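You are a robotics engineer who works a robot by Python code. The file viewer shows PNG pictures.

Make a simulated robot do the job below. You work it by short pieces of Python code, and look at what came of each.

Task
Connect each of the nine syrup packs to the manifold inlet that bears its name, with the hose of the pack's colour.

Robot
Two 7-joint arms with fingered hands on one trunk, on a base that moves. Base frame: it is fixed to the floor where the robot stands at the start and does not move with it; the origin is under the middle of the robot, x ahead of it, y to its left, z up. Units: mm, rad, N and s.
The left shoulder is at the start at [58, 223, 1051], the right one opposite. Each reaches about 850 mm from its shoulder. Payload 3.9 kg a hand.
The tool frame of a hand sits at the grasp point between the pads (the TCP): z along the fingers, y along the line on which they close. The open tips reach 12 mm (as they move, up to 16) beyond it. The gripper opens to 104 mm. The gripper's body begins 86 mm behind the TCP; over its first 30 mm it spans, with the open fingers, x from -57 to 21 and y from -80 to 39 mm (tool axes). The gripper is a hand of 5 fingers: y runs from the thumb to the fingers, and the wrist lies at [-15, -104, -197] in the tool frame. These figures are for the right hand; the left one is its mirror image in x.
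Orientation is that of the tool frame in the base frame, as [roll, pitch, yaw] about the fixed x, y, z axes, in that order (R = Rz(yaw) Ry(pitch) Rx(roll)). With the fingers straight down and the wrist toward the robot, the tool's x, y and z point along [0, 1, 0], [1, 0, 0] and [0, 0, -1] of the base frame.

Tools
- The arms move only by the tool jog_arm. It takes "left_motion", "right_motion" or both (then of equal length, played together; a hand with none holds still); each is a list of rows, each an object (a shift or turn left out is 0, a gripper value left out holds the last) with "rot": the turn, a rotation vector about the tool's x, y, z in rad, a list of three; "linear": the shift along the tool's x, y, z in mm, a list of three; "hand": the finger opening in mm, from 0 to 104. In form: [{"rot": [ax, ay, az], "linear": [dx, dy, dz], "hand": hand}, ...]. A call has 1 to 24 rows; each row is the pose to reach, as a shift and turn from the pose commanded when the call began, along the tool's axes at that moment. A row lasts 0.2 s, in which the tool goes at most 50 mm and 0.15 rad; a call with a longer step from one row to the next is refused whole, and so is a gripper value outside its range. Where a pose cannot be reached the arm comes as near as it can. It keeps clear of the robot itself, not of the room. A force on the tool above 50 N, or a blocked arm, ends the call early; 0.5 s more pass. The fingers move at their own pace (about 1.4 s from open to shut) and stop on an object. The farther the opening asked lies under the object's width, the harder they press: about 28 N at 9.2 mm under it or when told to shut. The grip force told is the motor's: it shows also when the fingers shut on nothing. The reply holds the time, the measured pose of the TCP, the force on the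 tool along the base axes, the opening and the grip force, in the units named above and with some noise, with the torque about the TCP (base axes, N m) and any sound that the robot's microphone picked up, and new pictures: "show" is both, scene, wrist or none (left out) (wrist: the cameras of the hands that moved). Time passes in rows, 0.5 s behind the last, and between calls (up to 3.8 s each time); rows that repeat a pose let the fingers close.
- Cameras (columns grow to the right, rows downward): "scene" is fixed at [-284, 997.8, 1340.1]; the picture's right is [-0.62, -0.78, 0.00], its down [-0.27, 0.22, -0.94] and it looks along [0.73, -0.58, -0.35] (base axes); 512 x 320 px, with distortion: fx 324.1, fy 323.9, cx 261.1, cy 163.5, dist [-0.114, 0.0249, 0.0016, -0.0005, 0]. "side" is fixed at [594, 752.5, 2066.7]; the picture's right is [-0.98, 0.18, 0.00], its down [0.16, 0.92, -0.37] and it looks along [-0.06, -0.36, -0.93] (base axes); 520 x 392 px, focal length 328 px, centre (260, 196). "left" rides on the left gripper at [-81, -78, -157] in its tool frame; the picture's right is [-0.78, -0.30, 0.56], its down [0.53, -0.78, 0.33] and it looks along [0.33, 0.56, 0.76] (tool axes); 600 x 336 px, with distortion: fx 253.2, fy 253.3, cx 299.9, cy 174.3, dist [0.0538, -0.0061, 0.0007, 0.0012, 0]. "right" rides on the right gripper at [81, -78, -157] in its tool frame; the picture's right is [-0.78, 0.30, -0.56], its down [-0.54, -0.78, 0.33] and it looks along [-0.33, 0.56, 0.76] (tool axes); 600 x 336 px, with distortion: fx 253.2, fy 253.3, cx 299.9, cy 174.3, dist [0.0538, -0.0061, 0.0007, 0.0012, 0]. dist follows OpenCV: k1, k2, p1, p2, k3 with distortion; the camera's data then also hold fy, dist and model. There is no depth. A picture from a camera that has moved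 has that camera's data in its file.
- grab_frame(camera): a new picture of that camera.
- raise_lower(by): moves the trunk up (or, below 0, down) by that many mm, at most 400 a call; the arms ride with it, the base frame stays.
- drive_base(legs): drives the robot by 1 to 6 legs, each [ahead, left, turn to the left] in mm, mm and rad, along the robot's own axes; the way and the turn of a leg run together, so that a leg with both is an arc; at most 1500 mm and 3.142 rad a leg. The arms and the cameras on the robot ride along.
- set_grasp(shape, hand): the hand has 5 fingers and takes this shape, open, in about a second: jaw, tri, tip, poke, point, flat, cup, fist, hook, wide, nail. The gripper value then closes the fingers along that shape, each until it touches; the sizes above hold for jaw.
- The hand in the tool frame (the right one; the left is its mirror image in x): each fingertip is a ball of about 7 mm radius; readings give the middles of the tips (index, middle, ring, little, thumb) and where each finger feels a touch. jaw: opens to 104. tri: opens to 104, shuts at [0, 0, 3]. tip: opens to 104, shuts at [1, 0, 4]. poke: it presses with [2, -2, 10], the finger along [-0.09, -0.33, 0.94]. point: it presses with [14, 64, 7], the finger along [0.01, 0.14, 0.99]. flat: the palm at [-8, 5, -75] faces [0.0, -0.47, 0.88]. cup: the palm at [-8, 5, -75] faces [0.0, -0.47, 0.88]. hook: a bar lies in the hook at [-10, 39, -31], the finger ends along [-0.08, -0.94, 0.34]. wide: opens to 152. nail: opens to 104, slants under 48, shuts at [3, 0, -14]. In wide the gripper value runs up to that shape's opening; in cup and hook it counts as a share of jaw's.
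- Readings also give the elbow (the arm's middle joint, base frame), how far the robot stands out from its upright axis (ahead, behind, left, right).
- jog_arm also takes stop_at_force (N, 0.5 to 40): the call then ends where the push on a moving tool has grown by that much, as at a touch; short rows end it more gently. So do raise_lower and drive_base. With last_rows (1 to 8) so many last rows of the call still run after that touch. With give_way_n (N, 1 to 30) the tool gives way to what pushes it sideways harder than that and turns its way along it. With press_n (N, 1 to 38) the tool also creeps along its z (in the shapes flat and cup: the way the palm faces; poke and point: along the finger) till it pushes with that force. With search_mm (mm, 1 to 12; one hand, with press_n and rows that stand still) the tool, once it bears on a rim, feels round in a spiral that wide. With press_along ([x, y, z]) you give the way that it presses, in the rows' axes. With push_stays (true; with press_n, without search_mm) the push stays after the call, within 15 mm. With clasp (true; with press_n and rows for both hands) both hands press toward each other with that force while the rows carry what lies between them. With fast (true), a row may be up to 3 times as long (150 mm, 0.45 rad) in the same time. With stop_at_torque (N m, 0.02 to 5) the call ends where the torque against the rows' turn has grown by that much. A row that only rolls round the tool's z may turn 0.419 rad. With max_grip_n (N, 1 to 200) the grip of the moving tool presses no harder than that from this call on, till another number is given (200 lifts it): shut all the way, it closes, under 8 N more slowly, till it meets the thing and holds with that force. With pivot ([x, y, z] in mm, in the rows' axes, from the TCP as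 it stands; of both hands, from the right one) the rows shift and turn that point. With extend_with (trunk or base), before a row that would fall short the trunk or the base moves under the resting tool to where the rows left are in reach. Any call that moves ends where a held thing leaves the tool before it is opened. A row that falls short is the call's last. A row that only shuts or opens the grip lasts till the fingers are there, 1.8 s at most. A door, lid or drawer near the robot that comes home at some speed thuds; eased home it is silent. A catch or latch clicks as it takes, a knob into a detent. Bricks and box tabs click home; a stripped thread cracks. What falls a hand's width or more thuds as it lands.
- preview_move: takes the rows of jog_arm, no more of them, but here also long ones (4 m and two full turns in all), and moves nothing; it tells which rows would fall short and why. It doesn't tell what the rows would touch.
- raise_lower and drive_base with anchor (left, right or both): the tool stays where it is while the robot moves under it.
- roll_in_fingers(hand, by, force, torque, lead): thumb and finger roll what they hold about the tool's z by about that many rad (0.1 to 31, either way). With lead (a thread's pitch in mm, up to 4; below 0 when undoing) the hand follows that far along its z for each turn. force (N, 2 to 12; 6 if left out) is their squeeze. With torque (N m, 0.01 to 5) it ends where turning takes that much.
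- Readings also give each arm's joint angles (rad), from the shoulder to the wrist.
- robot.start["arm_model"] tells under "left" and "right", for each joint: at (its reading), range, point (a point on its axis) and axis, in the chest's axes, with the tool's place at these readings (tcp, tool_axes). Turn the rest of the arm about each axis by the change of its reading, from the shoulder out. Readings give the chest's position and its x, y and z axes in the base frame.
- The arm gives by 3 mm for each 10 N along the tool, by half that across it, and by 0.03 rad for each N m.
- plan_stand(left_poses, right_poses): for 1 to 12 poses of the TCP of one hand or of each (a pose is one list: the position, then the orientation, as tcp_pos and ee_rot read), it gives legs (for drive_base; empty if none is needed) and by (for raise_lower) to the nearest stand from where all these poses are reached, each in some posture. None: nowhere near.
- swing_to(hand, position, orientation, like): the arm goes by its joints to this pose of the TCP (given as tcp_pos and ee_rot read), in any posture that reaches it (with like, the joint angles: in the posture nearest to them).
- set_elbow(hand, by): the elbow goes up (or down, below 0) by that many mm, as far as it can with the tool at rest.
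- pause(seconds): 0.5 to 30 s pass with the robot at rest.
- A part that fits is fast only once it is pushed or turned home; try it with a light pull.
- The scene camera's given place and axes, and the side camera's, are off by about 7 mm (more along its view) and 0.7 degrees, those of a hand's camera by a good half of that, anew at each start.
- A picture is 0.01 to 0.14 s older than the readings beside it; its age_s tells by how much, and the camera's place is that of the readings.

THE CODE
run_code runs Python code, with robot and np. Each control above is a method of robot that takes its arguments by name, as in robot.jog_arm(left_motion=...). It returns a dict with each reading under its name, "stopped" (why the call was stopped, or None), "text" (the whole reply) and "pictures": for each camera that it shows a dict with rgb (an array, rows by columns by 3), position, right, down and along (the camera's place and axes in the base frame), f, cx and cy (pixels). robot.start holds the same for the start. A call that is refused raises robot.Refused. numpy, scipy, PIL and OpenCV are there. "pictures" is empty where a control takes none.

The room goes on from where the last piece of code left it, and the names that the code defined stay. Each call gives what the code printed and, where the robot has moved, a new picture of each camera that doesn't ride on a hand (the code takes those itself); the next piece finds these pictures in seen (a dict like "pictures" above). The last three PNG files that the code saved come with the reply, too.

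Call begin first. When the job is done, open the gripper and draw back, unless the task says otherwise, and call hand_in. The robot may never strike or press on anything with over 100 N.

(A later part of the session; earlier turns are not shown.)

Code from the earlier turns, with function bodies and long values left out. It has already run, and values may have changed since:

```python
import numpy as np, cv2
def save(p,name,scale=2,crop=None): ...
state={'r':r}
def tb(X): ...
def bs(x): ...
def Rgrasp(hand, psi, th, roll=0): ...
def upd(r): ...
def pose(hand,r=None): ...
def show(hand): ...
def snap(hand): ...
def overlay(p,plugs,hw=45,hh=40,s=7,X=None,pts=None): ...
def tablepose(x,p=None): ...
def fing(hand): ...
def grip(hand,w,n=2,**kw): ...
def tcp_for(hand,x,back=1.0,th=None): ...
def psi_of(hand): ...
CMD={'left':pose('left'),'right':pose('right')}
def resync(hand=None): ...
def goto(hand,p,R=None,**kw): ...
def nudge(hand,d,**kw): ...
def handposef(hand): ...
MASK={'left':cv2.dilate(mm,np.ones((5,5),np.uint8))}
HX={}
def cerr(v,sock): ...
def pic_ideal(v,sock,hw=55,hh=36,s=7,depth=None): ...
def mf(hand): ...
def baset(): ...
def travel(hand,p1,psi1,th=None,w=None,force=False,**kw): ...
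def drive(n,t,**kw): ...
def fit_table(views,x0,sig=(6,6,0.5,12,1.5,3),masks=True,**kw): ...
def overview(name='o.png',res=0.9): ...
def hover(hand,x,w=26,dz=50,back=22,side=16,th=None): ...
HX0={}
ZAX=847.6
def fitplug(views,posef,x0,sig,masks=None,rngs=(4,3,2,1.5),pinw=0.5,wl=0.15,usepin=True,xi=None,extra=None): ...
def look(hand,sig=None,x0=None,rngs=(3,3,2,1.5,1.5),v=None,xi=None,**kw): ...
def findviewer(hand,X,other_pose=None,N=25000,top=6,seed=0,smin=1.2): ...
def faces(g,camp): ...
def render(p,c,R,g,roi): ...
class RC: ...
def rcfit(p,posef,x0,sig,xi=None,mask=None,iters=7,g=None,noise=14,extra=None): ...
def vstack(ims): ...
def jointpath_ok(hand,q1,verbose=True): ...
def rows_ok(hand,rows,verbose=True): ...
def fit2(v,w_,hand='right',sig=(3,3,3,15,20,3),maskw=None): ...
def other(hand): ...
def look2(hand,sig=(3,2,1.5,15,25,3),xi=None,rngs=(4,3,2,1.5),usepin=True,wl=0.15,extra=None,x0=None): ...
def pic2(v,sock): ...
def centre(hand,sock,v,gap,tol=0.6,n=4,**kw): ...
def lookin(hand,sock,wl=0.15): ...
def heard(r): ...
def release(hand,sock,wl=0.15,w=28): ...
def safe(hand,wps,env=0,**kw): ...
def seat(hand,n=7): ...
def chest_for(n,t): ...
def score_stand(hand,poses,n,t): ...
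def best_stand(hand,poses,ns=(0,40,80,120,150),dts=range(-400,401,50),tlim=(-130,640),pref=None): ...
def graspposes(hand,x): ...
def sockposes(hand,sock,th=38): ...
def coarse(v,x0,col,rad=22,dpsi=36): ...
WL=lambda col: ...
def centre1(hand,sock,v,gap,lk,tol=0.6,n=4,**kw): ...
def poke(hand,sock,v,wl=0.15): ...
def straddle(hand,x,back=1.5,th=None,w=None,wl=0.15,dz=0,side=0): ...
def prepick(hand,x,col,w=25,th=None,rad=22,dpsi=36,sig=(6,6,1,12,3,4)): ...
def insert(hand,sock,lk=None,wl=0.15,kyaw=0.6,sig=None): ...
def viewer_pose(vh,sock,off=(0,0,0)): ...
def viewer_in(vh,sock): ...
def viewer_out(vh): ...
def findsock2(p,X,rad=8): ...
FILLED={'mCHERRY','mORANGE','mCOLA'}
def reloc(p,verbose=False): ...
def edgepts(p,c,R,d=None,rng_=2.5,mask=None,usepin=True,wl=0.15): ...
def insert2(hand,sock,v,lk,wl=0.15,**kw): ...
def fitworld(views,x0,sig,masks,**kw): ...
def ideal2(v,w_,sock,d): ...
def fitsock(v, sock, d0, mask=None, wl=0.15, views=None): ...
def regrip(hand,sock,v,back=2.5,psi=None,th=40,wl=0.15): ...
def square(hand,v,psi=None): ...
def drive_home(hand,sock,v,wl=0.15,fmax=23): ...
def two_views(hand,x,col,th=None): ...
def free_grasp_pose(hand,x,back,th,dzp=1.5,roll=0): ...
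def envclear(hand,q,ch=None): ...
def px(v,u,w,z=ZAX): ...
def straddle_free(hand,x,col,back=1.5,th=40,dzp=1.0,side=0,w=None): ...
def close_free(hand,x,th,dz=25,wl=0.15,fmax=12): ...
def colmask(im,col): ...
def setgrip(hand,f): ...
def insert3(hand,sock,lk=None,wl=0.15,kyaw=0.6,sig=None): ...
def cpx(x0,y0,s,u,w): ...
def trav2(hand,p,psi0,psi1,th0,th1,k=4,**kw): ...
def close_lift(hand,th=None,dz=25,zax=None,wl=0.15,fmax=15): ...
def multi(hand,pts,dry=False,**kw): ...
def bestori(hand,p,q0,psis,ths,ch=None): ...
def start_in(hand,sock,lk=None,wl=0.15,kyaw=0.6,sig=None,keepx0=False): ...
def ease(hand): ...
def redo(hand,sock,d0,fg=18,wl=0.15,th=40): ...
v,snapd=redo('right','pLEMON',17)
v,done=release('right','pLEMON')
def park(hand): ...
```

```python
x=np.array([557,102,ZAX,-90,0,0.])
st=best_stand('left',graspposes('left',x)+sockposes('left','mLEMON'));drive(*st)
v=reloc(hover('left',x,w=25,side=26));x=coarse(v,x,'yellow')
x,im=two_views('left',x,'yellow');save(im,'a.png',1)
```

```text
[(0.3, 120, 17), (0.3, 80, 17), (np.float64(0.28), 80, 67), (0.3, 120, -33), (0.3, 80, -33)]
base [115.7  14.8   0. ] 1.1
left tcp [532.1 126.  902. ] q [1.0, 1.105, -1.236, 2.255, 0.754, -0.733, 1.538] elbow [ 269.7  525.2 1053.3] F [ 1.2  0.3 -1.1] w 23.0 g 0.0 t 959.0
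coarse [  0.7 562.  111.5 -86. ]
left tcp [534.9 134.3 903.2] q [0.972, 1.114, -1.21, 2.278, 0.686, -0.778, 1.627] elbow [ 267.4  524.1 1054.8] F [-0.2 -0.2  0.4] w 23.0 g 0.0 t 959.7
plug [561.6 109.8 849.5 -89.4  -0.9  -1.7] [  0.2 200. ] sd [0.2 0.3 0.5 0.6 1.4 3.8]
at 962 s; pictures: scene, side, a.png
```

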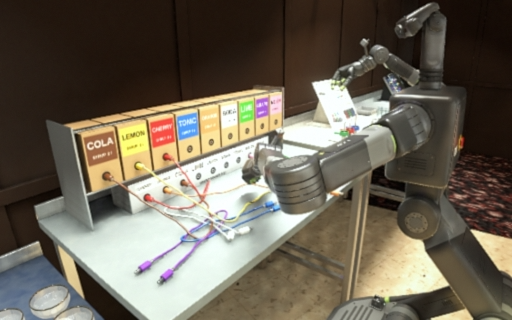

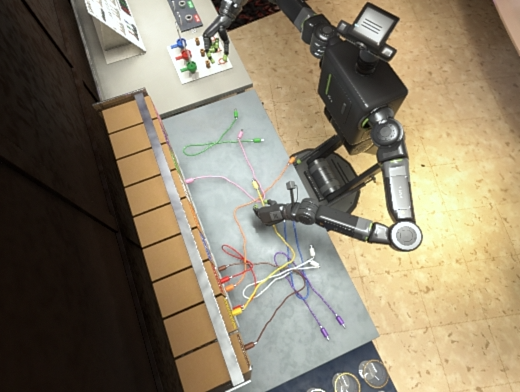

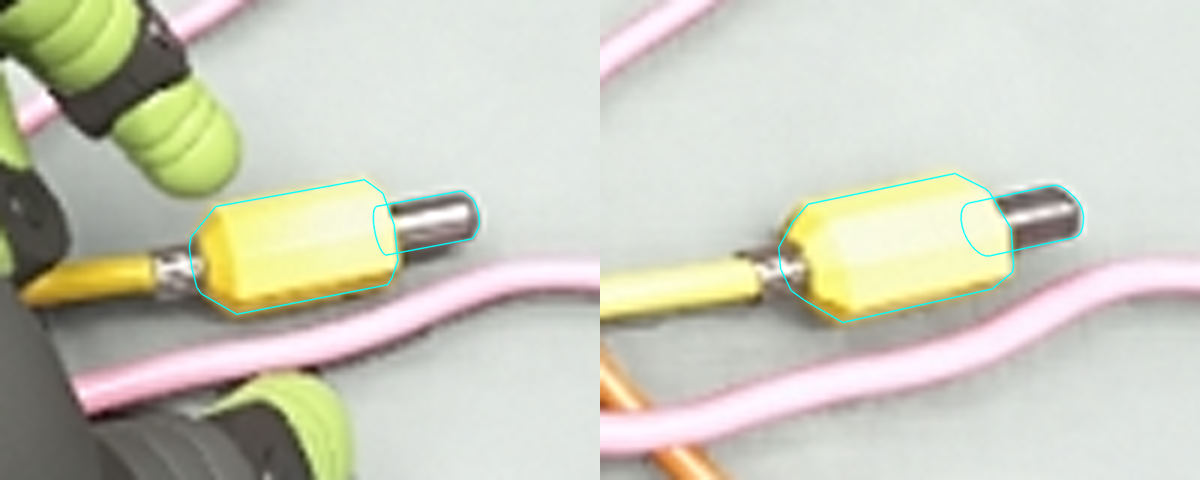

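```python
x[2]=ZAX+0.5
x,v,ok=straddle('left',x,back=1,dz=4.5,w=25)
if ok:
    r=nudge('left',[19,0,0],step=3,hold=2,stop_at_force=4);show('left');fing('left')
    nudge('left',[-4,0,12],step=5,hold=2);v=reloc(snap('left'))
    x[0]+=13;x=coarse(v,x,'yellow',rad=12,dpsi=28);x,E=fit_table([v],x)
save(overlay(v,[tablepose(x)],70,50,6),'a.png',1)
```

```text
plug [562.8 110.3 848.2 -90.   -1.5  -1.6] [  0.2 107. ] sd [0.1 0.2 0.3 0.8 1.6 1.9]
corr [  1.4  -3.  -14.5]
left tcp [562.7 110.8 856.9] q [0.942, 0.981, -1.267, 2.089, 0.672, -0.668, 1.517] elbow [ 290.1  501.2 1025.7] F [-0.3  0.6  0.7] w 23.0 g 0.1 t 967.4
t 967.4 w 23.0 g 0.1 idx [-0.1, 20.2, 4.1] th [0.0, -20.8, 3.4] touch None
left tcp [582.8 110.7 855.9] q [0.974, 0.949, -1.274, 2.021, 0.726, -0.653, 1.468] elbow [ 300.5  491.8 1024.1] F [ 0.3 -0.3  0.1] w 25.4 g 0.2 t 969.5
t 969.5 w 25.4 g 0.2 idx [-0.1, 20.2, 4.1] th [0.0, -20.8, 3.4] touch None
coarse [  0.4 576.4 113.8 -78. ]
plug [576.2 114.2 848.  -75.6  -0.5   1.3] [ 0.1 86. ] sd [0.2 0.3 0.5 0.7 1.3 2.7]
at 971 s; pictures: scene, side, a.png
```

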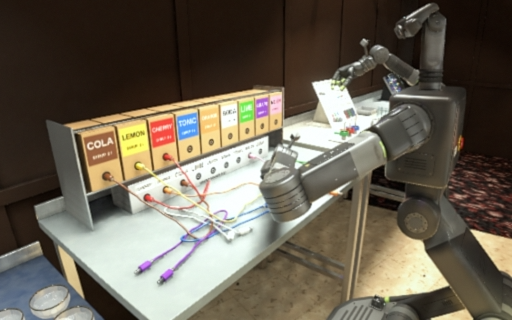

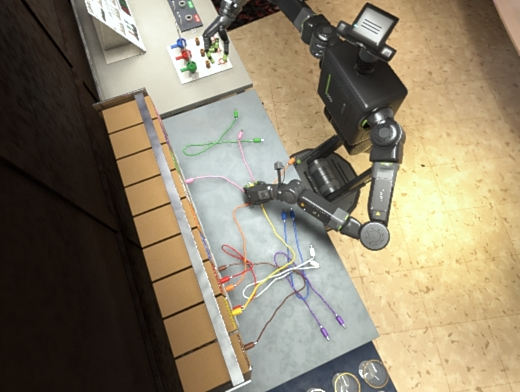

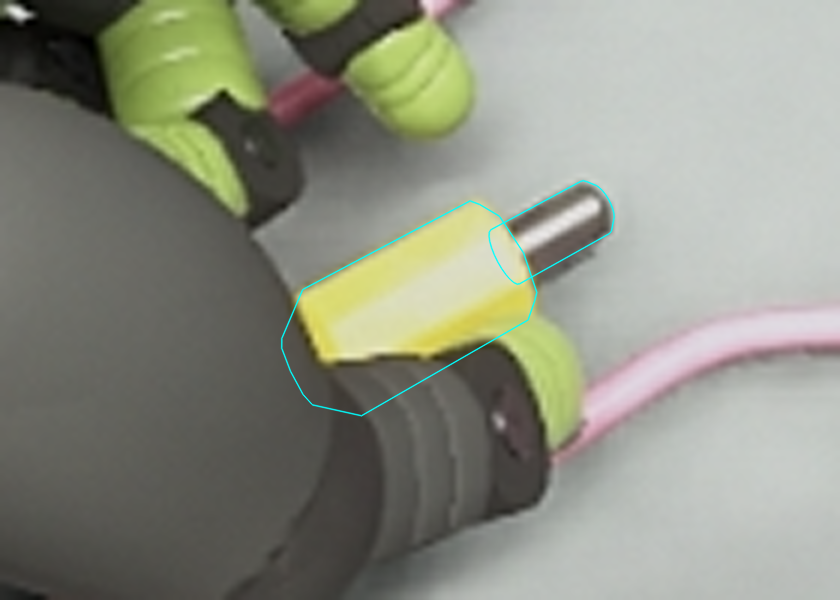

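```python
def unseat(hand):
    for i in range(4):
        tch=state['r'].get(hand+'_touch') or [None]*5
        if tch[0] is None and tch[4] is None and i>0:break
        nudge(hand,[0,0,0.9],hold=3)
    print('unseat z',pose(hand)[0][2],state['r'].get(hand+'_touch'))
def pickup(hand,x,col,back=1.5,th=None,dz=30,side=0,fmax=16,w=None):
    x,v,ok=straddle(hand,x,back=back,th=th,wl=WL(col),side=side,w=w)
    if not ok: save(overlay(v,[tablepose(x)],70,50,6),'a.png',1);return False
    if seat(hand,4): unseat(hand)
    v0=close_lift(hand,th=th,zax=ZAX,dz=dz,fmax=fmax,wl=WL(col));v1=look(hand,wl=WL(col))
    save(np.hstack([overlay(z,[z['plug']],60,50,5) for z in (v0,v1)]),'a.png',1)
    return state['r'][hand+'_grasp_force']>12 and state['r'].get(hand+'_touch') is not None
print(pickup('left',x,'yellow'))
```

```text
plug [574.8 114.2 848.1 -75.5  -0.7   1.1] [  0.2 116. ] sd [0.2 0.2 0.3 0.7 1.5 1.9]
corr [  0.2  -0.2 -13.9]
STOPPED: stopped in row 7 (left hand): the force on the tool changed by as much as was asked; the commanded pose now lies on the row's line, as far along as the tool got
left tcp [576.  117.9 856.2] q [0.845, 0.925, -1.182, 2.15, 0.393, -0.906, 1.833] elbow [ 290.9  488.6 1004.3] F [0.1 0.9 0.9] w 25.2 g 0.0 t 974.7
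t 974.7 w 25.2 g 0.0 idx [-0.1, 20.2, 4.1] th [0.2, -20.8, 2.5] touch None
False
at 975 s; pictures: scene, side, a.png
```

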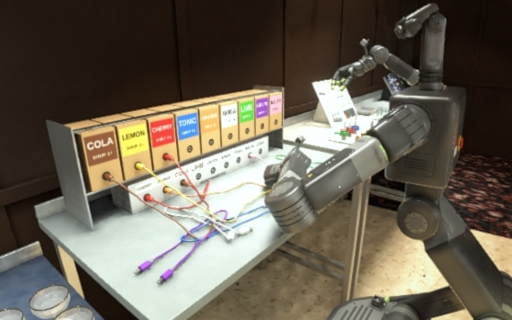

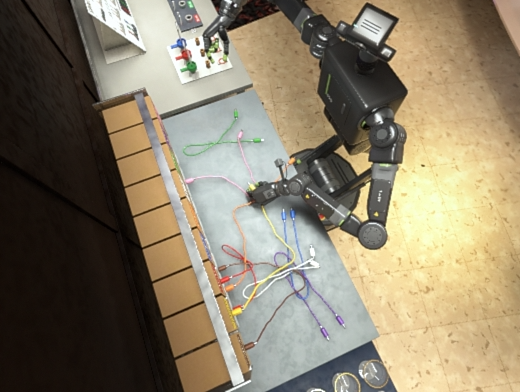

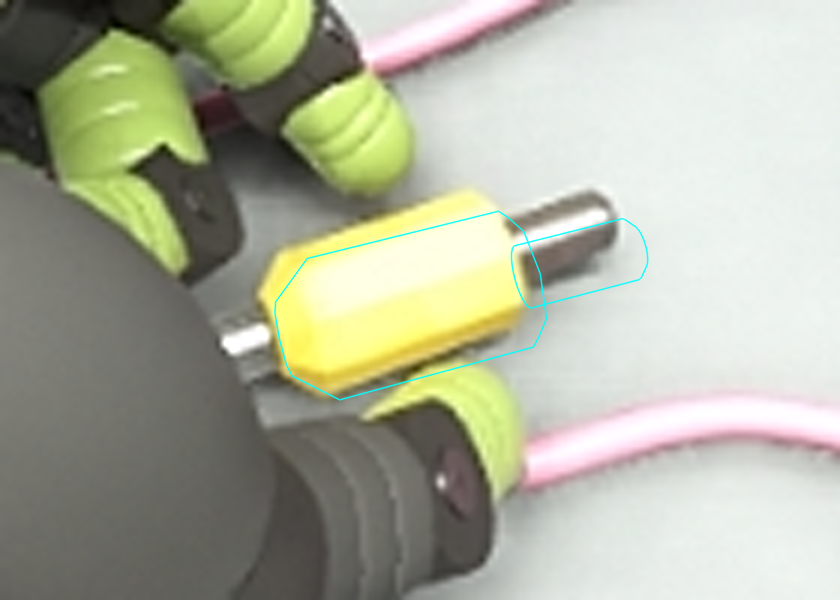

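```python
nudge('left',[0,0,12],step=5,hold=2);v=reloc(snap('left'))
x=np.array([577,115,ZAX,-68,0,0.]);x=coarse(v,x,'yellow',rad=10,dpsi=20);x,E=fit_table([v],x)
print(pickup('left',x,'yellow',th=33))
```

```text
coarse [  0.5 577.  118.5 -76. ]
plug [577.7 116.2 847.7 -72.5  -0.9  -0.6] [  0.2 115. ] sd [0.2 0.2 0.5 0.7 1.3 2.7]
plug [578.3 115.8 847.7 -72.7  -2.   -0.7] [  0.2 117. ] sd [0.2 0.2 0.3 0.8 1.7 2. ]
corr [  0.2  -1.1 -14.1]
left tcp [575.7 119.4 853.8] q [0.89, 0.859, -1.197, 2.164, 0.396, -1.117, 1.81] elbow [308.5 476.6 997.2] F [-0.2  1.6  2.6] w 25.3 g 0.1 t 979.5
t 979.5 w 25.3 g 0.1 idx [-0.1, 20.2, 4.1] th [-1.2, -19.4, 1.9] touch None
seat z 854.1 F [-0.3  1.2  4.6] None
t 982.9 w 9.0 g 7.2 idx [-1.7, 11.6, 4.2] th [-0.5, -16.3, 2.8] touch [[-1.1, 5.8, 3.6], None, None, None, [0.5, -11.0, 4.6]]
tool z 852.675252474632 tcp z 851.8
ns 4 inhand [ 0.9 -1.5 -2.1  0.1  6.4  0. ] fit 0.15 85 | tip [584.5  88.5 847.3] yaw -72.6 pitch -0.7
ns 4 inhand [ 0.9 -1.5 -2.1  0.1  6.3 -0. ] fit 0.14 85 | tip [584.4  88.5 847.3] yaw -72.6 pitch -0.7
t 984.1 w 8.6 g 7.2 idx [-1.7, 11.6, 4.2] th [0.0, -15.5, 3.0] touch [[-0.3, 6.1, 4.1], None, None, None, [0.1, -10.4, 2.3]]
ns 5 inhand [ 0.6 -1.7 -2.1 -0.5  3.5  0. ] fit 0.1 98 | tip [583.9  88.9 874.6] yaw -73.1 pitch -3.5
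False
at 984 s; pictures: scene, side, a.png
```

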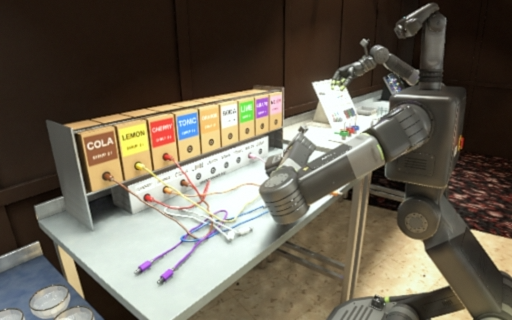

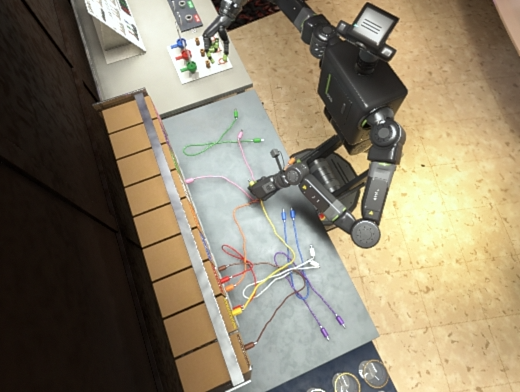

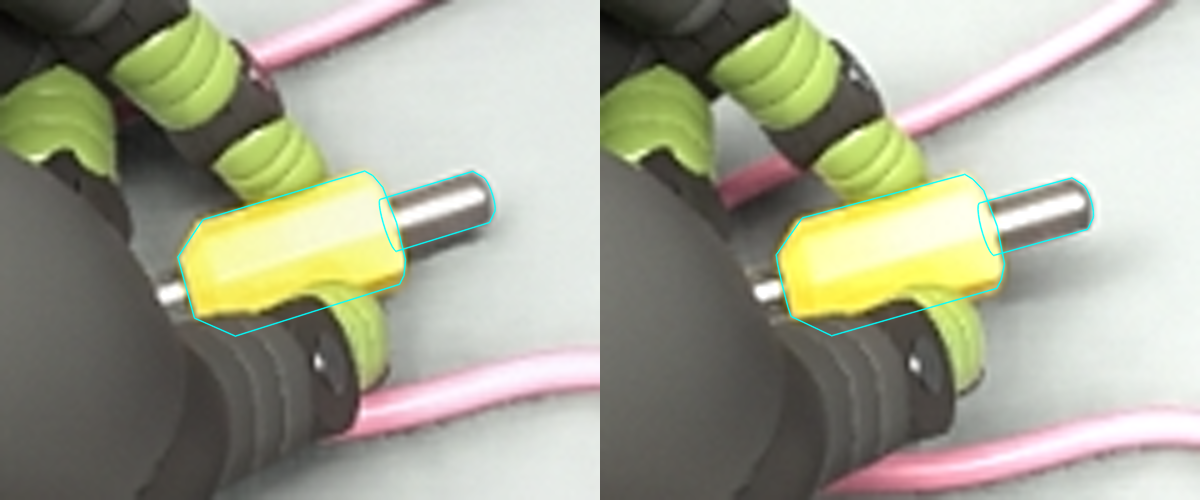

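```python
nudge('left',[5,10,25],step=10)
travel('left',bs([660,190,910]),-35,th=36,step=12);travel('left',bs([735,222,892]),0,th=37,step=12,hold=1);fing('left')
v=look('left')
v,ok=start_in('left','mLEMON');print(ok)
```

```text
t 990.8 w 8.6 g 6.9 idx [-1.7, 11.6, 4.2] th [0.0, -15.5, 3.0] touch [[-0.4, 5.4, 3.9], None, None, None, [-0.4, -10.3, 2.8]]
ns 4 inhand [ 0.5 -1.8 -2.1 -0.6  4.5  0.1] fit 0.07 97 | tip [767.2 221.  886.3] yaw -0.6 pitch 1.3
check: err 0.000 margin 0.19 minJ4 1.10 clear (13, 'rack') qend [1.18, 0.26, -1.08, 1.1, 0.15, -1.66, 2.4]
ns 3 inhand [ 0.5 -1.8 -2.1 -0.8  4.6  0.2] fit 0.11 77 | tip [803.7 229.  880.2] yaw -0.8 pitch 1.0
  err [13.3 -0.  -0.6]
ns 3 inhand [ 0.6 -1.9 -2.1 -1.5  5.9  0.2] fit 0.12 77 | tip [813.8 228.4 879.6] yaw -1.4 pitch 2.2
  err [ 3.1  0.6 -0. ]
ns 3 inhand [ 0.6 -1.9 -2.1 -0.8  4.6  0.2] fit 0.05 75 | tip [811.3 229.5 879.1] yaw -0.8 pitch 0.8
  err [ 5.7 -0.5  0.5]
ns 3 inhand [ 0.5 -1.9 -2.1 -0.8  4.3  0.2] fit 0.09 74 | tip [812.  228.6 878.8] yaw -0.8 pitch 0.7
  err [5.  0.4 0.7]
ns 3 inhand [ 0.5 -1.9 -2.1 -0.7  4.2  0.1] fit 0.09 75 | tip [811.7 229.4 879.6] yaw -0.7 pitch 0.4
left tcp [790.1 230.7 885.3] q [1.157, 0.29, -1.087, 1.196, 0.147, -1.705, 2.416] elbow [ 425.   320.  1007.5] F [-0.9  0.1 -0.1] w 10.2 g 7.2 t 998.0
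ns 3 inhand [ 0.5 -1.7 -2.  -0.8  4.   0.1] fit 0.09 54 | tip [820.8 229.8 879. ] yaw -0.7 pitch 0.2
tip err [-3.9 -0.8  0.5] centre err [25.3 -1.2  0.6]
True
at 998 s; pictures: scene, side, a.png
```

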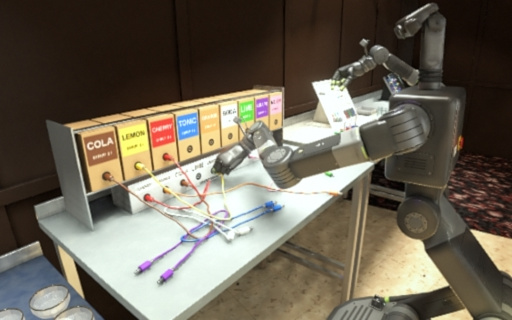

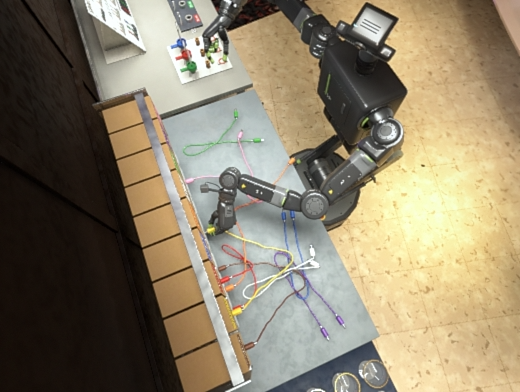

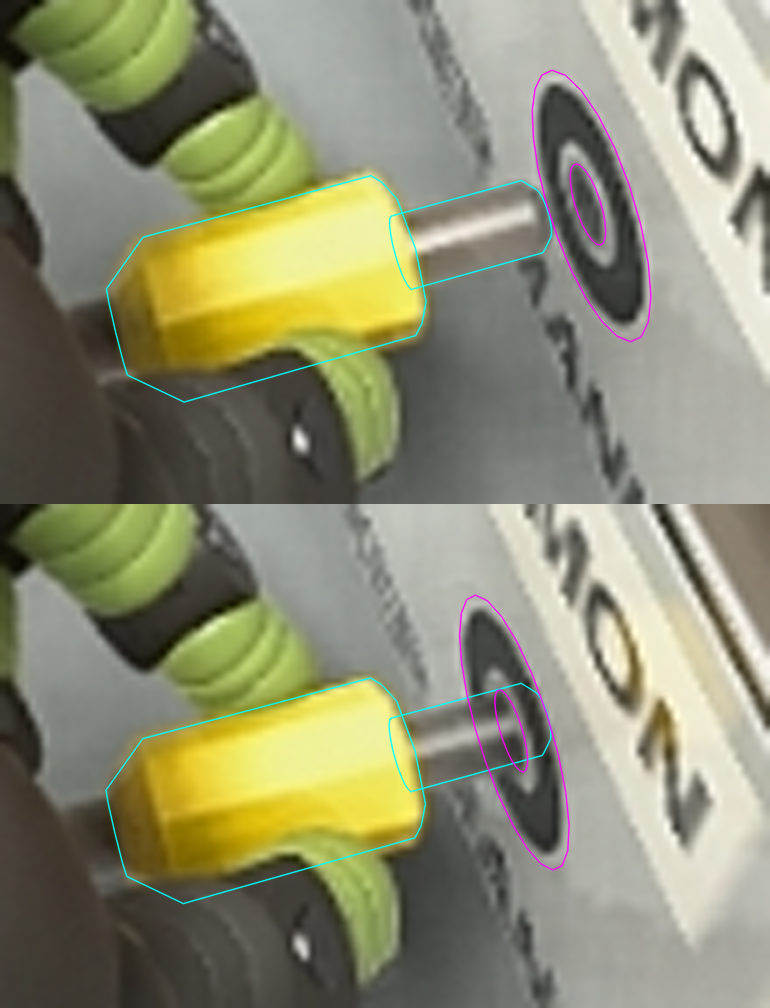

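```python
def finish(hand,sock,v,wl=0.15,rel=True):
    v,snapd=drive_home(hand,sock,v,wl);print('snap',snapd)
    if not snapd:
        d=cerr(v,sock)[0]
        if d<22: v,snapd=redo(hand,sock,d,wl=wl)
    done=False
    if snapd:
        FILLED.add(sock)
        if rel: v,done=release(hand,sock,wl)
    save(pic_ideal(v,sock),'a.png',1);print('done',done);return v,snapd,done
v,snapd,done=finish('left','mLEMON',v)
if done: park('left');overview('b.png')
```

```text
in: inhand [ 0.5 -1.6 -2.1  0.   2.4  0.1] fit 0.07 54 centre err [25.3 -0.1 -0.6] yaw 0.1 pitch -1.2 F [-0.7  1.1 -0.7] g 6.9
  in: inhand [-0.  -1.5 -2.1 -0.9  1.9  0.1] fit 0.07 52 centre err [23.3 -0.3 -0.9] yaw -0.6 pitch -1.9 F [-2.7  2.4 -0.5] g 15.8
     tips x -1.7 -0.2
  in: inhand [ 0.1 -1.9 -2.1 -1.7  3.5 -0.1] fit 0.14 52 centre err [23.1  0.5 -0.2] yaw 1.2 pitch -0.4 F [-2.   0.2  0.6] g 6.9
  in: inhand [-0.  -1.8 -2.1 -1.   4.1  0.1] fit 0.12 52 centre err [19.7  0.6  0. ] yaw 1.9 pitch 0.1 F [-2.7  0.3  0.1] g 16.1
     tips x -1.1 1.0
  in: inhand [-0.7 -1.8 -2.2 -2.5  2.7  0.1] fit 0.21 49 centre err [19.1  0.  -0.5] yaw 0.3 pitch -1.4 F [-5.2  0.2  0.1] g 16.3
     tips x -1.1 1.8
  !! off target 4.8 0.006
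  in: inhand [-1.  -1.9 -2.1 -3.3  2.8  0.2] fit 0.18 48 centre err [17.9 -0.2 -0.5] yaw -0.4 pitch -1.4 F [-8.1 -0.5  0.1] g 16.0
     tips x -1.1 1.8
  !! off target 5.0 0.005
  in: inhand [-1.4 -1.9 -2.1 -4.5  4.3 -0. ] fit 0.18 47 centre err [16.6 -0.6 -0. ] yaw -1.5 pitch 0.1 F [-11.7  -0.5   0.2] g 16.0
     tips x -1.1 1.8
  >> heard: snap
  !! off target 4.1 0.006
  in: inhand [-1.2 -1.8 -2.2 -4.   6.   0.2] fit 0.12 49 centre err [13.  -0.4  0.4] yaw -1.1 pitch 1.8 F [-10.6   0.2  -0.3] g 15.2
     tips x -1.1 0.1
snap True
  in: inhand [ 0.7 -2.1 -2.2 -2.4  6.1  0.3] fit 0.19 53 centre err [13.1  0.   0.5] yaw 0.3 pitch 2.3 F [ 3.3 -1.6 -0.2] g 16.1
pull test [ 3.3 -1.6 -0.2] held
t 1017.0 w 29.9 g 0.0 idx [0.2, 20.7, 3.6] th [0.2, -22.6, 2.8] touch None
  !! off target 3.9 0.001
done True
at 1025 s; pictures: scene, side, a.png, b.png
```

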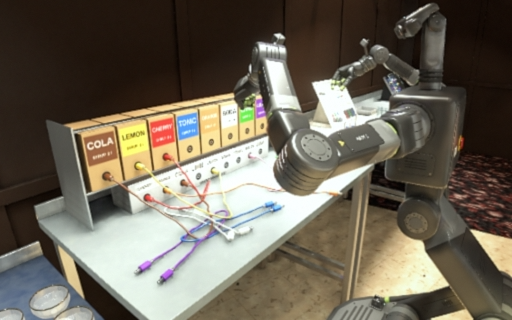

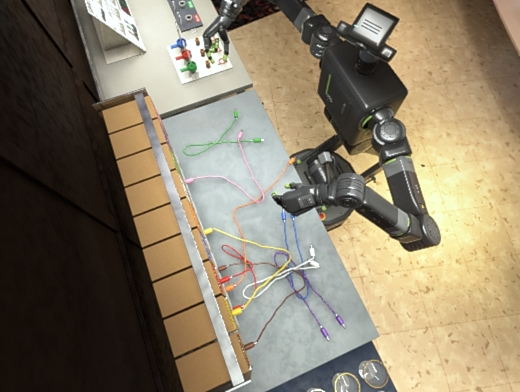

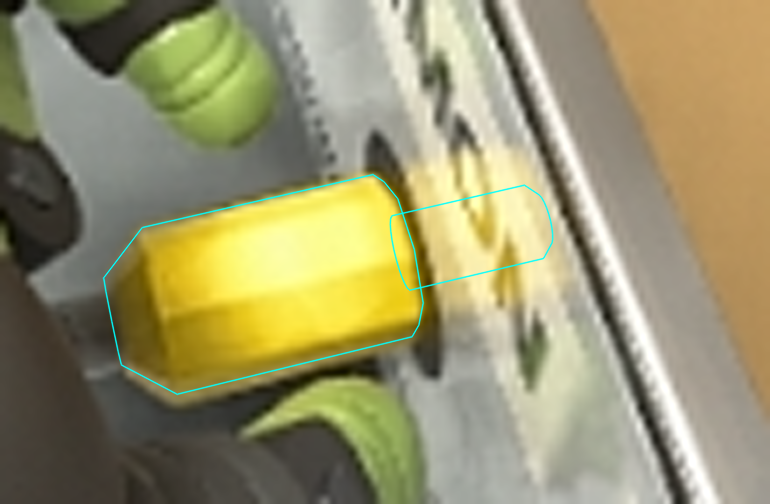

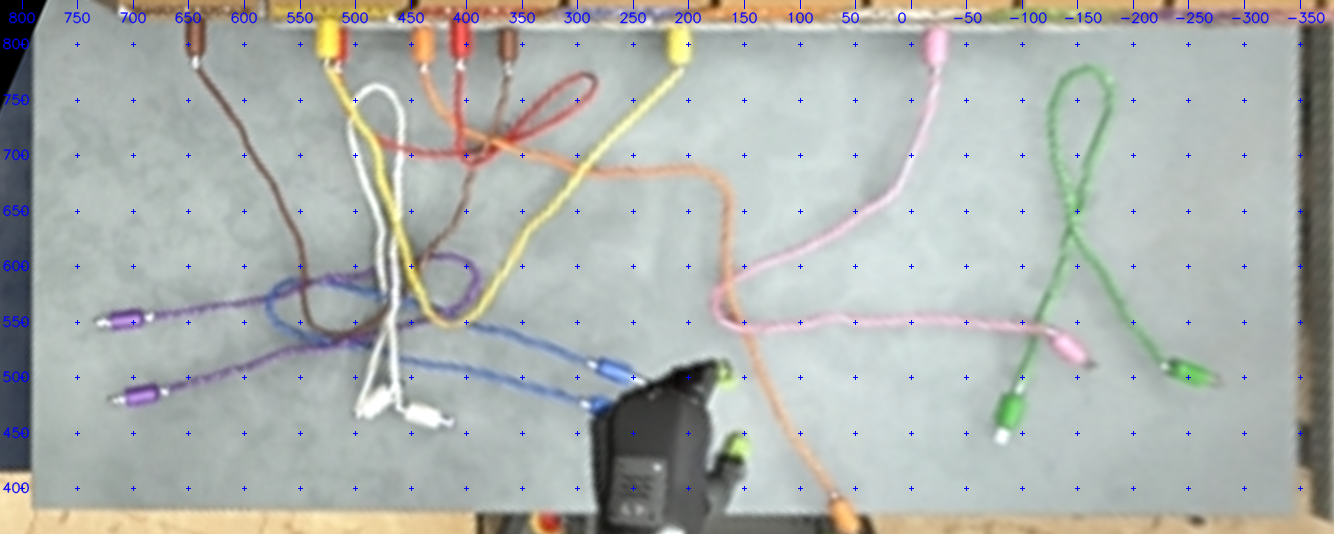

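```python
x=np.array([525,-140,ZAX,-128,0,0.])
st=best_stand('left',graspposes('left',x));drive(*st)
x,v=prepick('left',[525,-140,-128],'pink')
save(overlay(v,[tablepose(x)],80,60,6),'a.png',1)
```

```text
[(np.float64(0.61), 120, 13), (np.float64(0.63), 150, 13), (np.float64(0.57), 80, 13), (np.float64(0.48), 120, 63), (np.float64(0.75), 120, -37)]
base [118.6  12.7   0. ] 1.45
  !! off target 3.9 0.006
left tcp [ 529.3 -111.1  902.6] q [1.084, 0.351, -1.211, 1.738, 1.237, -0.885, 0.759] elbow [414.9 334.7 988.5] F [-0.3  0.1 -0.1] w 25.7 g 0.0 t 1029.8
coarse [   0.8  532.  -135.5 -128. ]
plug [ 532.6 -133.3  848.9 -131.1    0.1    0. ] [  0.3 104. ] sd [0.2 0.4 0.9 1.1 2.3 3.7]
at 1030 s; pictures: scene, side, a.png
```

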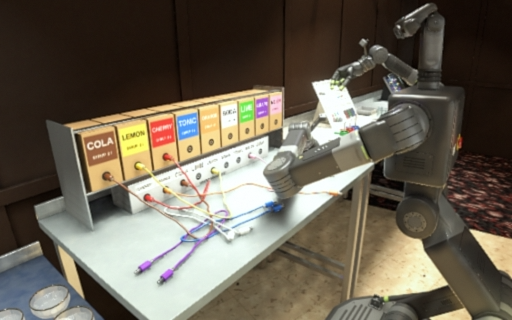

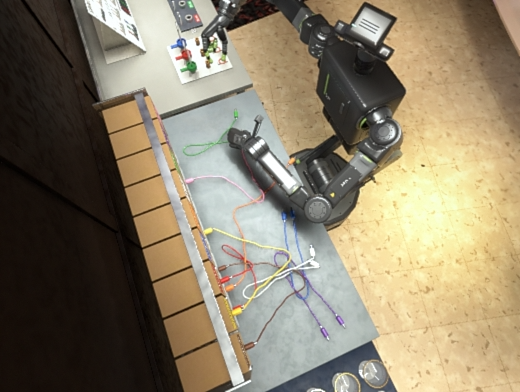

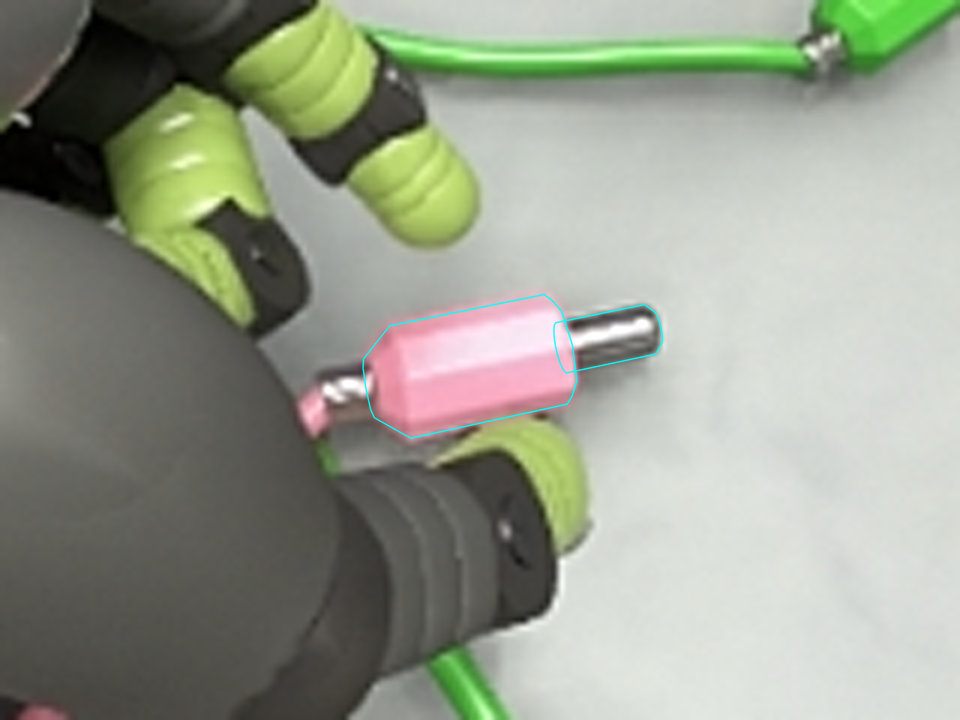

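```python
x[2]=ZAX+0.3
print(pickup('left',x,'pink',th=38))
```

```text
plug [ 532.9 -133.3  847.8 -132.    -0.9    0. ] [  0.1 124. ] sd [0.1 0.2 0.3 0.8 1.6 1.9]
corr [ -0.5   1.3 -13.3]
left tcp [ 535.7 -129.5  854.2] q [1.04, 0.276, -1.257, 1.59, 1.262, -0.836, 0.583] elbow [413.1 311.4 974.6] F [ 0.5 -0.1 -0.2] w 25.7 g 0.0 t 1033.6
t 1033.6 w 25.7 g 0.0 idx [0.0, 18.9, 3.9] th [0.6, -20.6, 3.3] touch None
seat z 851.6 F [-0.1 -0.1  1. ] [None, None, None, None, [5.3, -21.0, 12.3]]
unseat z 853.5 None
t 1039.6 w 11.3 g 15.8 idx [-2.9, 12.2, 3.7] th [0.4, -13.5, 2.3] touch [[-2.8, 8.1, 3.4], None, None, None, [-1.3, -8.2, 2.7]]
tool z 851.7634803335634 tcp z 853.4
ns 0 inhand [  3.1  -0.   -1.4 -10.    1.6   0.2] fit 0.14 93 | tip [ 508.3 -151.2  847.4] yaw -141.8 pitch -0.5
ns 0 inhand [  3.1  -0.1  -1.1 -10.1   1.6   0.2] fit 0.12 93 | tip [ 508.2 -151.1  847.6] yaw -141.9 pitch -0.5
t 1040.7 w 12.2 g 16.0 idx [-2.9, 12.2, 3.7] th [-2.6, -13.4, 3.0] touch [[-3.1, 8.9, 3.9], None, None, None, [-2.4, -8.4, 3.0]]
ns 0 inhand [  4.   -0.6  -1.2 -10.4   0.7   0. ] fit 0.24 71 | tip [ 508.  -150.7  879.1] yaw -142.2 pitch -1.2
True
at 1041 s; pictures: scene, side, a.png
```

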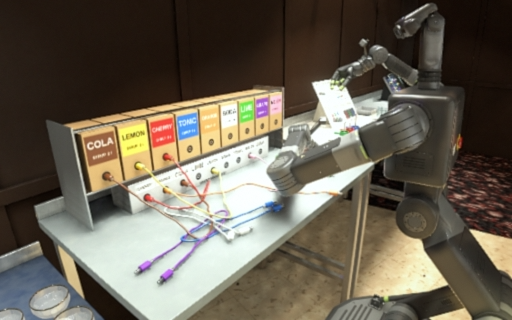

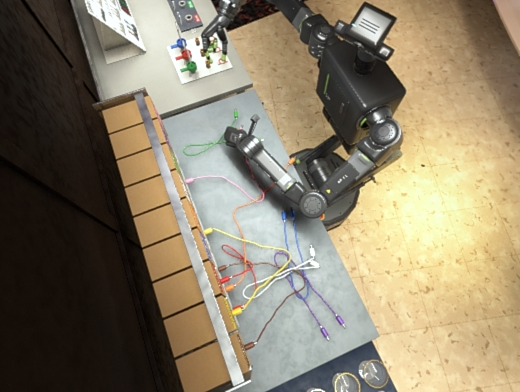

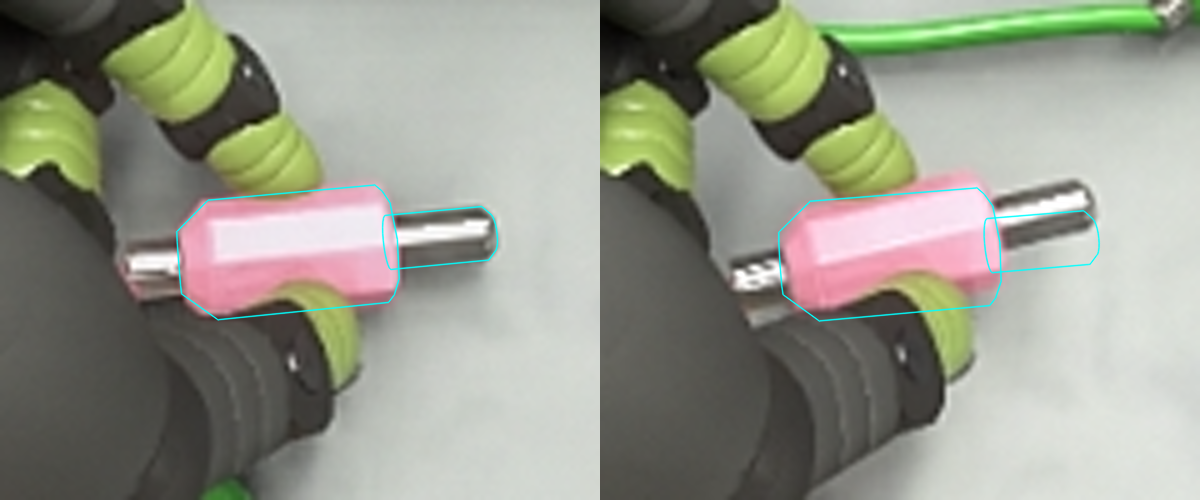

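```python
def relook(hand,wl=0.15):
    v=reloc(snap(hand));best=None;x0=HX0[hand].copy();x0[3]=0
    for yw in (-10,0,10):
        xi=HX[hand].copy();xi[3]=yw
        x,E,st,sdv=fitplug([v],handposef(hand),x0,(3,2,0.4,8,3,2),masks=[MASK[hand]],rngs=(4,3,2,1.5),xi=xi,wl=wl)
        sc_=st[1]/(0.15+st[0])
        if best is None or sc_>best[0]:best=(sc_,x)
    HX[hand]=best[1];HX0[hand]=best[1].copy();HX0[hand][5]=0
    return look(hand,v=v,wl=wl)
v=relook('left')
travel('left',bs([530,-60,980]),-115,th=40,step=15)
travel('left',bs([540,140,1120]),-95,th=45,step=15)
travel('left',bs([540,230,1120]),-90,th=45,step=15);fing('left')
drive(0,190,stop_at_force=6);fing('left');show('left');overview('b.png')
```

```text
ns 0 inhand [ 4.6  0.4 -1.  -2.9  3.2  0. ] fit 0.1 100 | tip [ 510.8 -154.7  880.6] yaw -134.8 pitch 1.2
t 1048.5 w 11.6 g 16.0 idx [-2.9, 12.2, 3.7] th [-2.6, -13.4, 3.0] touch [[-3.4, 8.2, 4.6], None, None, None, [-2.8, -7.7, 2.7]]
base [  4.3 185.4   0. ] 0.99
t 1053.5 w 11.6 g 16.6 idx [-1.7, 12.4, 4.6] th [0.6, -14.6, 3.5] touch [[-1.6, 8.4, 4.0], None, None, None, [-0.7, -9.9, 3.5]]
left tcp [ 424.7  409.7 1119.4] q [1.14, 1.339, -0.646, 2.126, 1.721, -1.033, 1.025] elbow [ 103.5  730.9 1120.4] F [-0.3 -0.  -1.3] w 11.6 g 16.6 t 1053.5
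at 1054 s; pictures: scene, side, b.png
```

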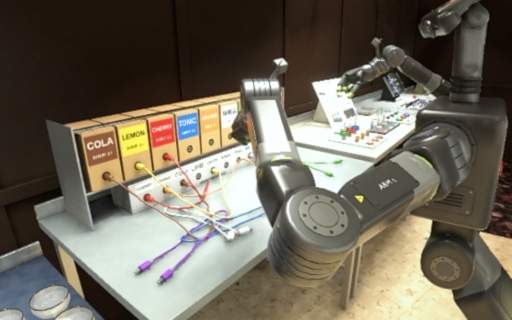

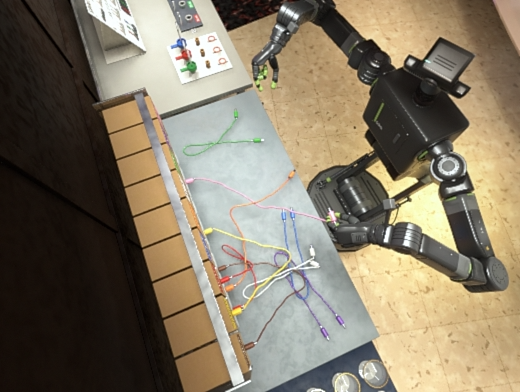

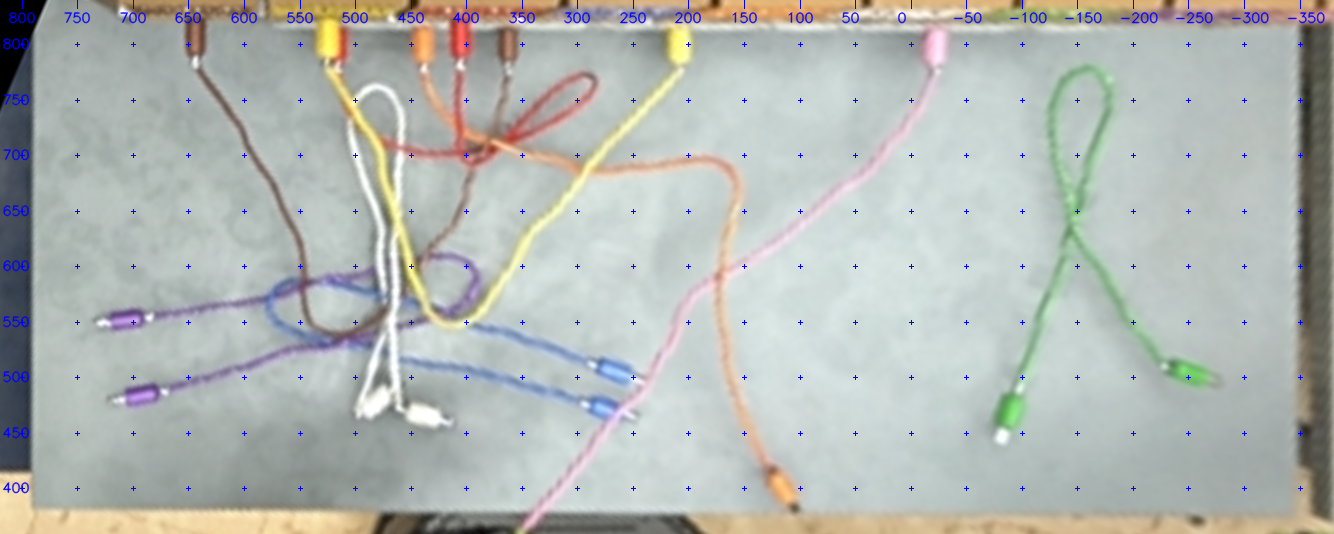

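```python
for psi in (213,200,33,45,60):
  for th in (15,30,45):
    R=Rgrasp('right',psi,th);ps=[(bs([402,117,950]),R),(bs([402,117,852]),R)]
    print(psi,th,[round(float(score_stand('right',ps,n,t)),2) for n,t in ((4,185),(60,185),(-60,185),(-120,185),(-120,260),(4,260),(60,120))])
```

```text
213 15 [0.46, 0.55, 0.35, 0.09, 0.17, 0.39, 0.6]
213 30 [0.27, 0.38, 0.14, -1.0, -1.0, 0.22, 0.42]
213 45 [0.13, 0.22, -1.0, -1.0, -1.0, 0.13, 0.25]
200 15 [0.58, 0.67, 0.48, 0.26, 0.29, 0.51, 0.73]
200 30 [0.41, 0.51, 0.27, -1.0, -1.0, 0.33, 0.56]
200 45 [0.23, 0.36, -1.0, -1.0, -1.0, 0.16, 0.4]
33 15 [0.13, -1.0, 0.23, 0.23, 0.26, 0.22, -1.0]
33 30 [-1.0, -1.0, 0.14, 0.23, 0.32, 0.13, -1.0]
33 45 [-1.0, -1.0, 0.13, 0.28, 0.42, -1.0, -1.0]
45 15 [0.22, 0.13, 0.24, 0.33, 0.38, 0.19, 0.13]
45 30 [0.14, -1.0, 0.26, 0.4, 0.51, -1.0, -1.0]
45 45 [-1.0, -1.0, 0.29, 0.48, 0.41, -1.0, -1.0]
60 15 [0.28, -1.0, 0.38, 0.49, 0.56, 0.18, 0.25]
60 30 [0.15, -1.0, 0.36, 0.57, 0.51, -1.0, 0.13]
60 45 [-1.0, -1.0, 0.28, 0.49, 0.46, -1.0, -1.0]
at 1054 s; pictures: none, as the robot has not moved
```

```python
x=np.array([402,120,ZAX,213,0,0.])
travel('right',bs([450,60,1050]),150,th=35,w=25)
p,R=tcp_for('right',x,back=22,th=30);p=p+[0,0,50]-R[:,1]*20
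trav2('right',p,150,213,35,30,hold=2,step=25);show('right')
v=reloc(snap('right'));x=coarse(v,x,'orange');x,E=fit_table([v],x,sig=(6,6,1,12,3,4))
save(overlay(v,[tablepose(x)],80,60,6),'a.png',1)
```

```text
check: err 0.000 margin 0.11 minJ4 1.05 clear (138, 'table') qend [1.35, 0.29, -1.29, 1.05, 2.0, -1.89, -1.08]
right tcp [432.6 115.9 902. ] q [1.351, 0.288, -1.299, 1.051, 2.014, -1.894, -1.084] elbow [ 348.4 -102.  1061.4] F [-0.1  0.1 -0.2] w 24.6 g 0.0 t 1060.1
coarse [  0.8 403.5 124.5 225. ]
plug [404.1 125.8 847.5 220.5  -2.   -0.4] [ 0.1 75. ] sd [0.4 0.3 0.9 1.4 2.7 3.9]
at 1060 s; pictures: scene, side, a.png
```

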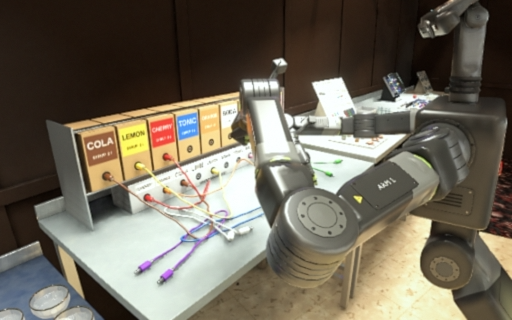

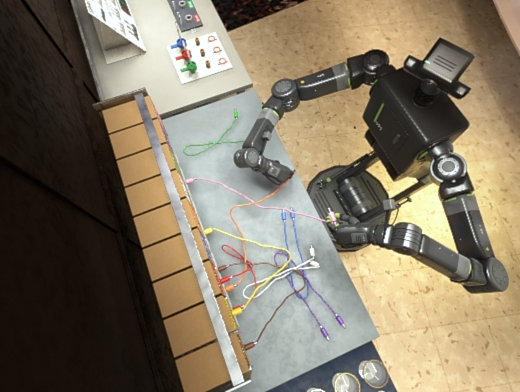

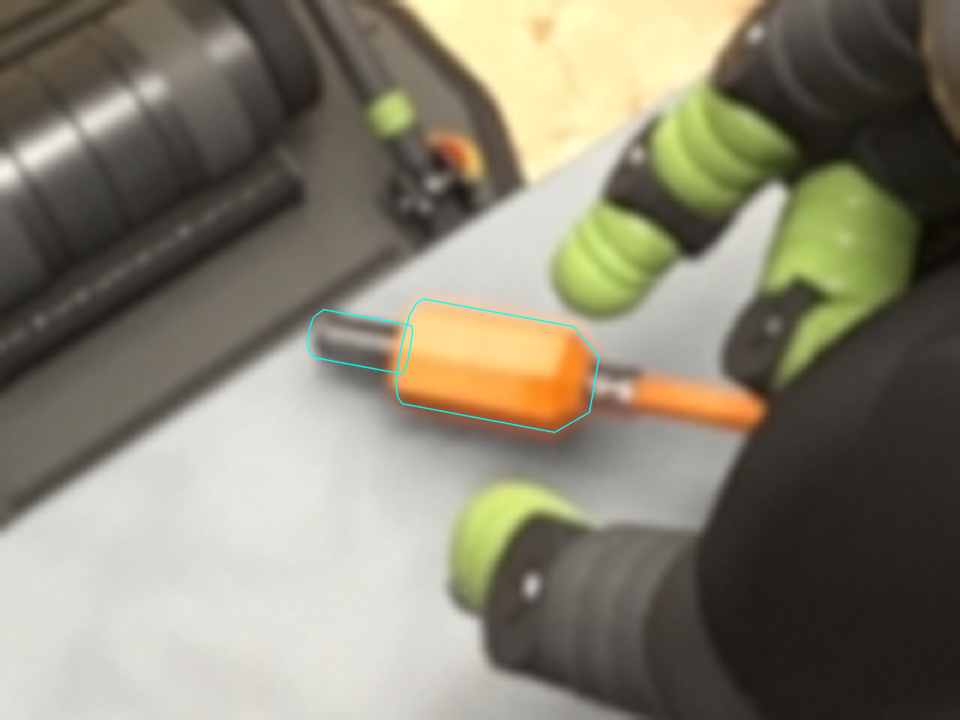

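```python
x[3]=218
print(pickup('right',x,'orange',th=25,back=0.5,dz=40));show('right')
```

```text
plug [404.5 125.9 847.5 220.7  -3.3  -0.6] [ 0.2 78. ] sd [0.2 0.2 0.3 1.  1.8 2. ]
corr [  0.7   0.8 -13.8]
STOPPED: stopped in row 7 (right hand): the force on the tool changed by as much as was asked; the commanded pose now lies on the row's line, as far along as the tool got
right tcp [407.1 127.7 851.7] q [1.258, 0.311, -1.312, 1.201, 1.92, -1.805, -1.178] elbow [ 338.  -111.7 1036.3] F [-0.2 -0.5  0.7] w 24.0 g 0.1 t 1064.0
t 1064.0 w 24.0 g 0.1 idx [0.8, 19.7, 3.5] th [-0.5, -20.8, 2.8] touch [None, None, None, None, [-5.1, -21.4, 11.7]]
False
right tcp [407.1 127.7 851.7] q [1.258, 0.311, -1.312, 1.201, 1.92, -1.805, -1.178] elbow [ 338.  -111.7 1036.3] F [-0.2 -0.5  0.7] w 24.0 g 0.1 t 1064.0
at 1064 s; pictures: scene, side, a.png
```

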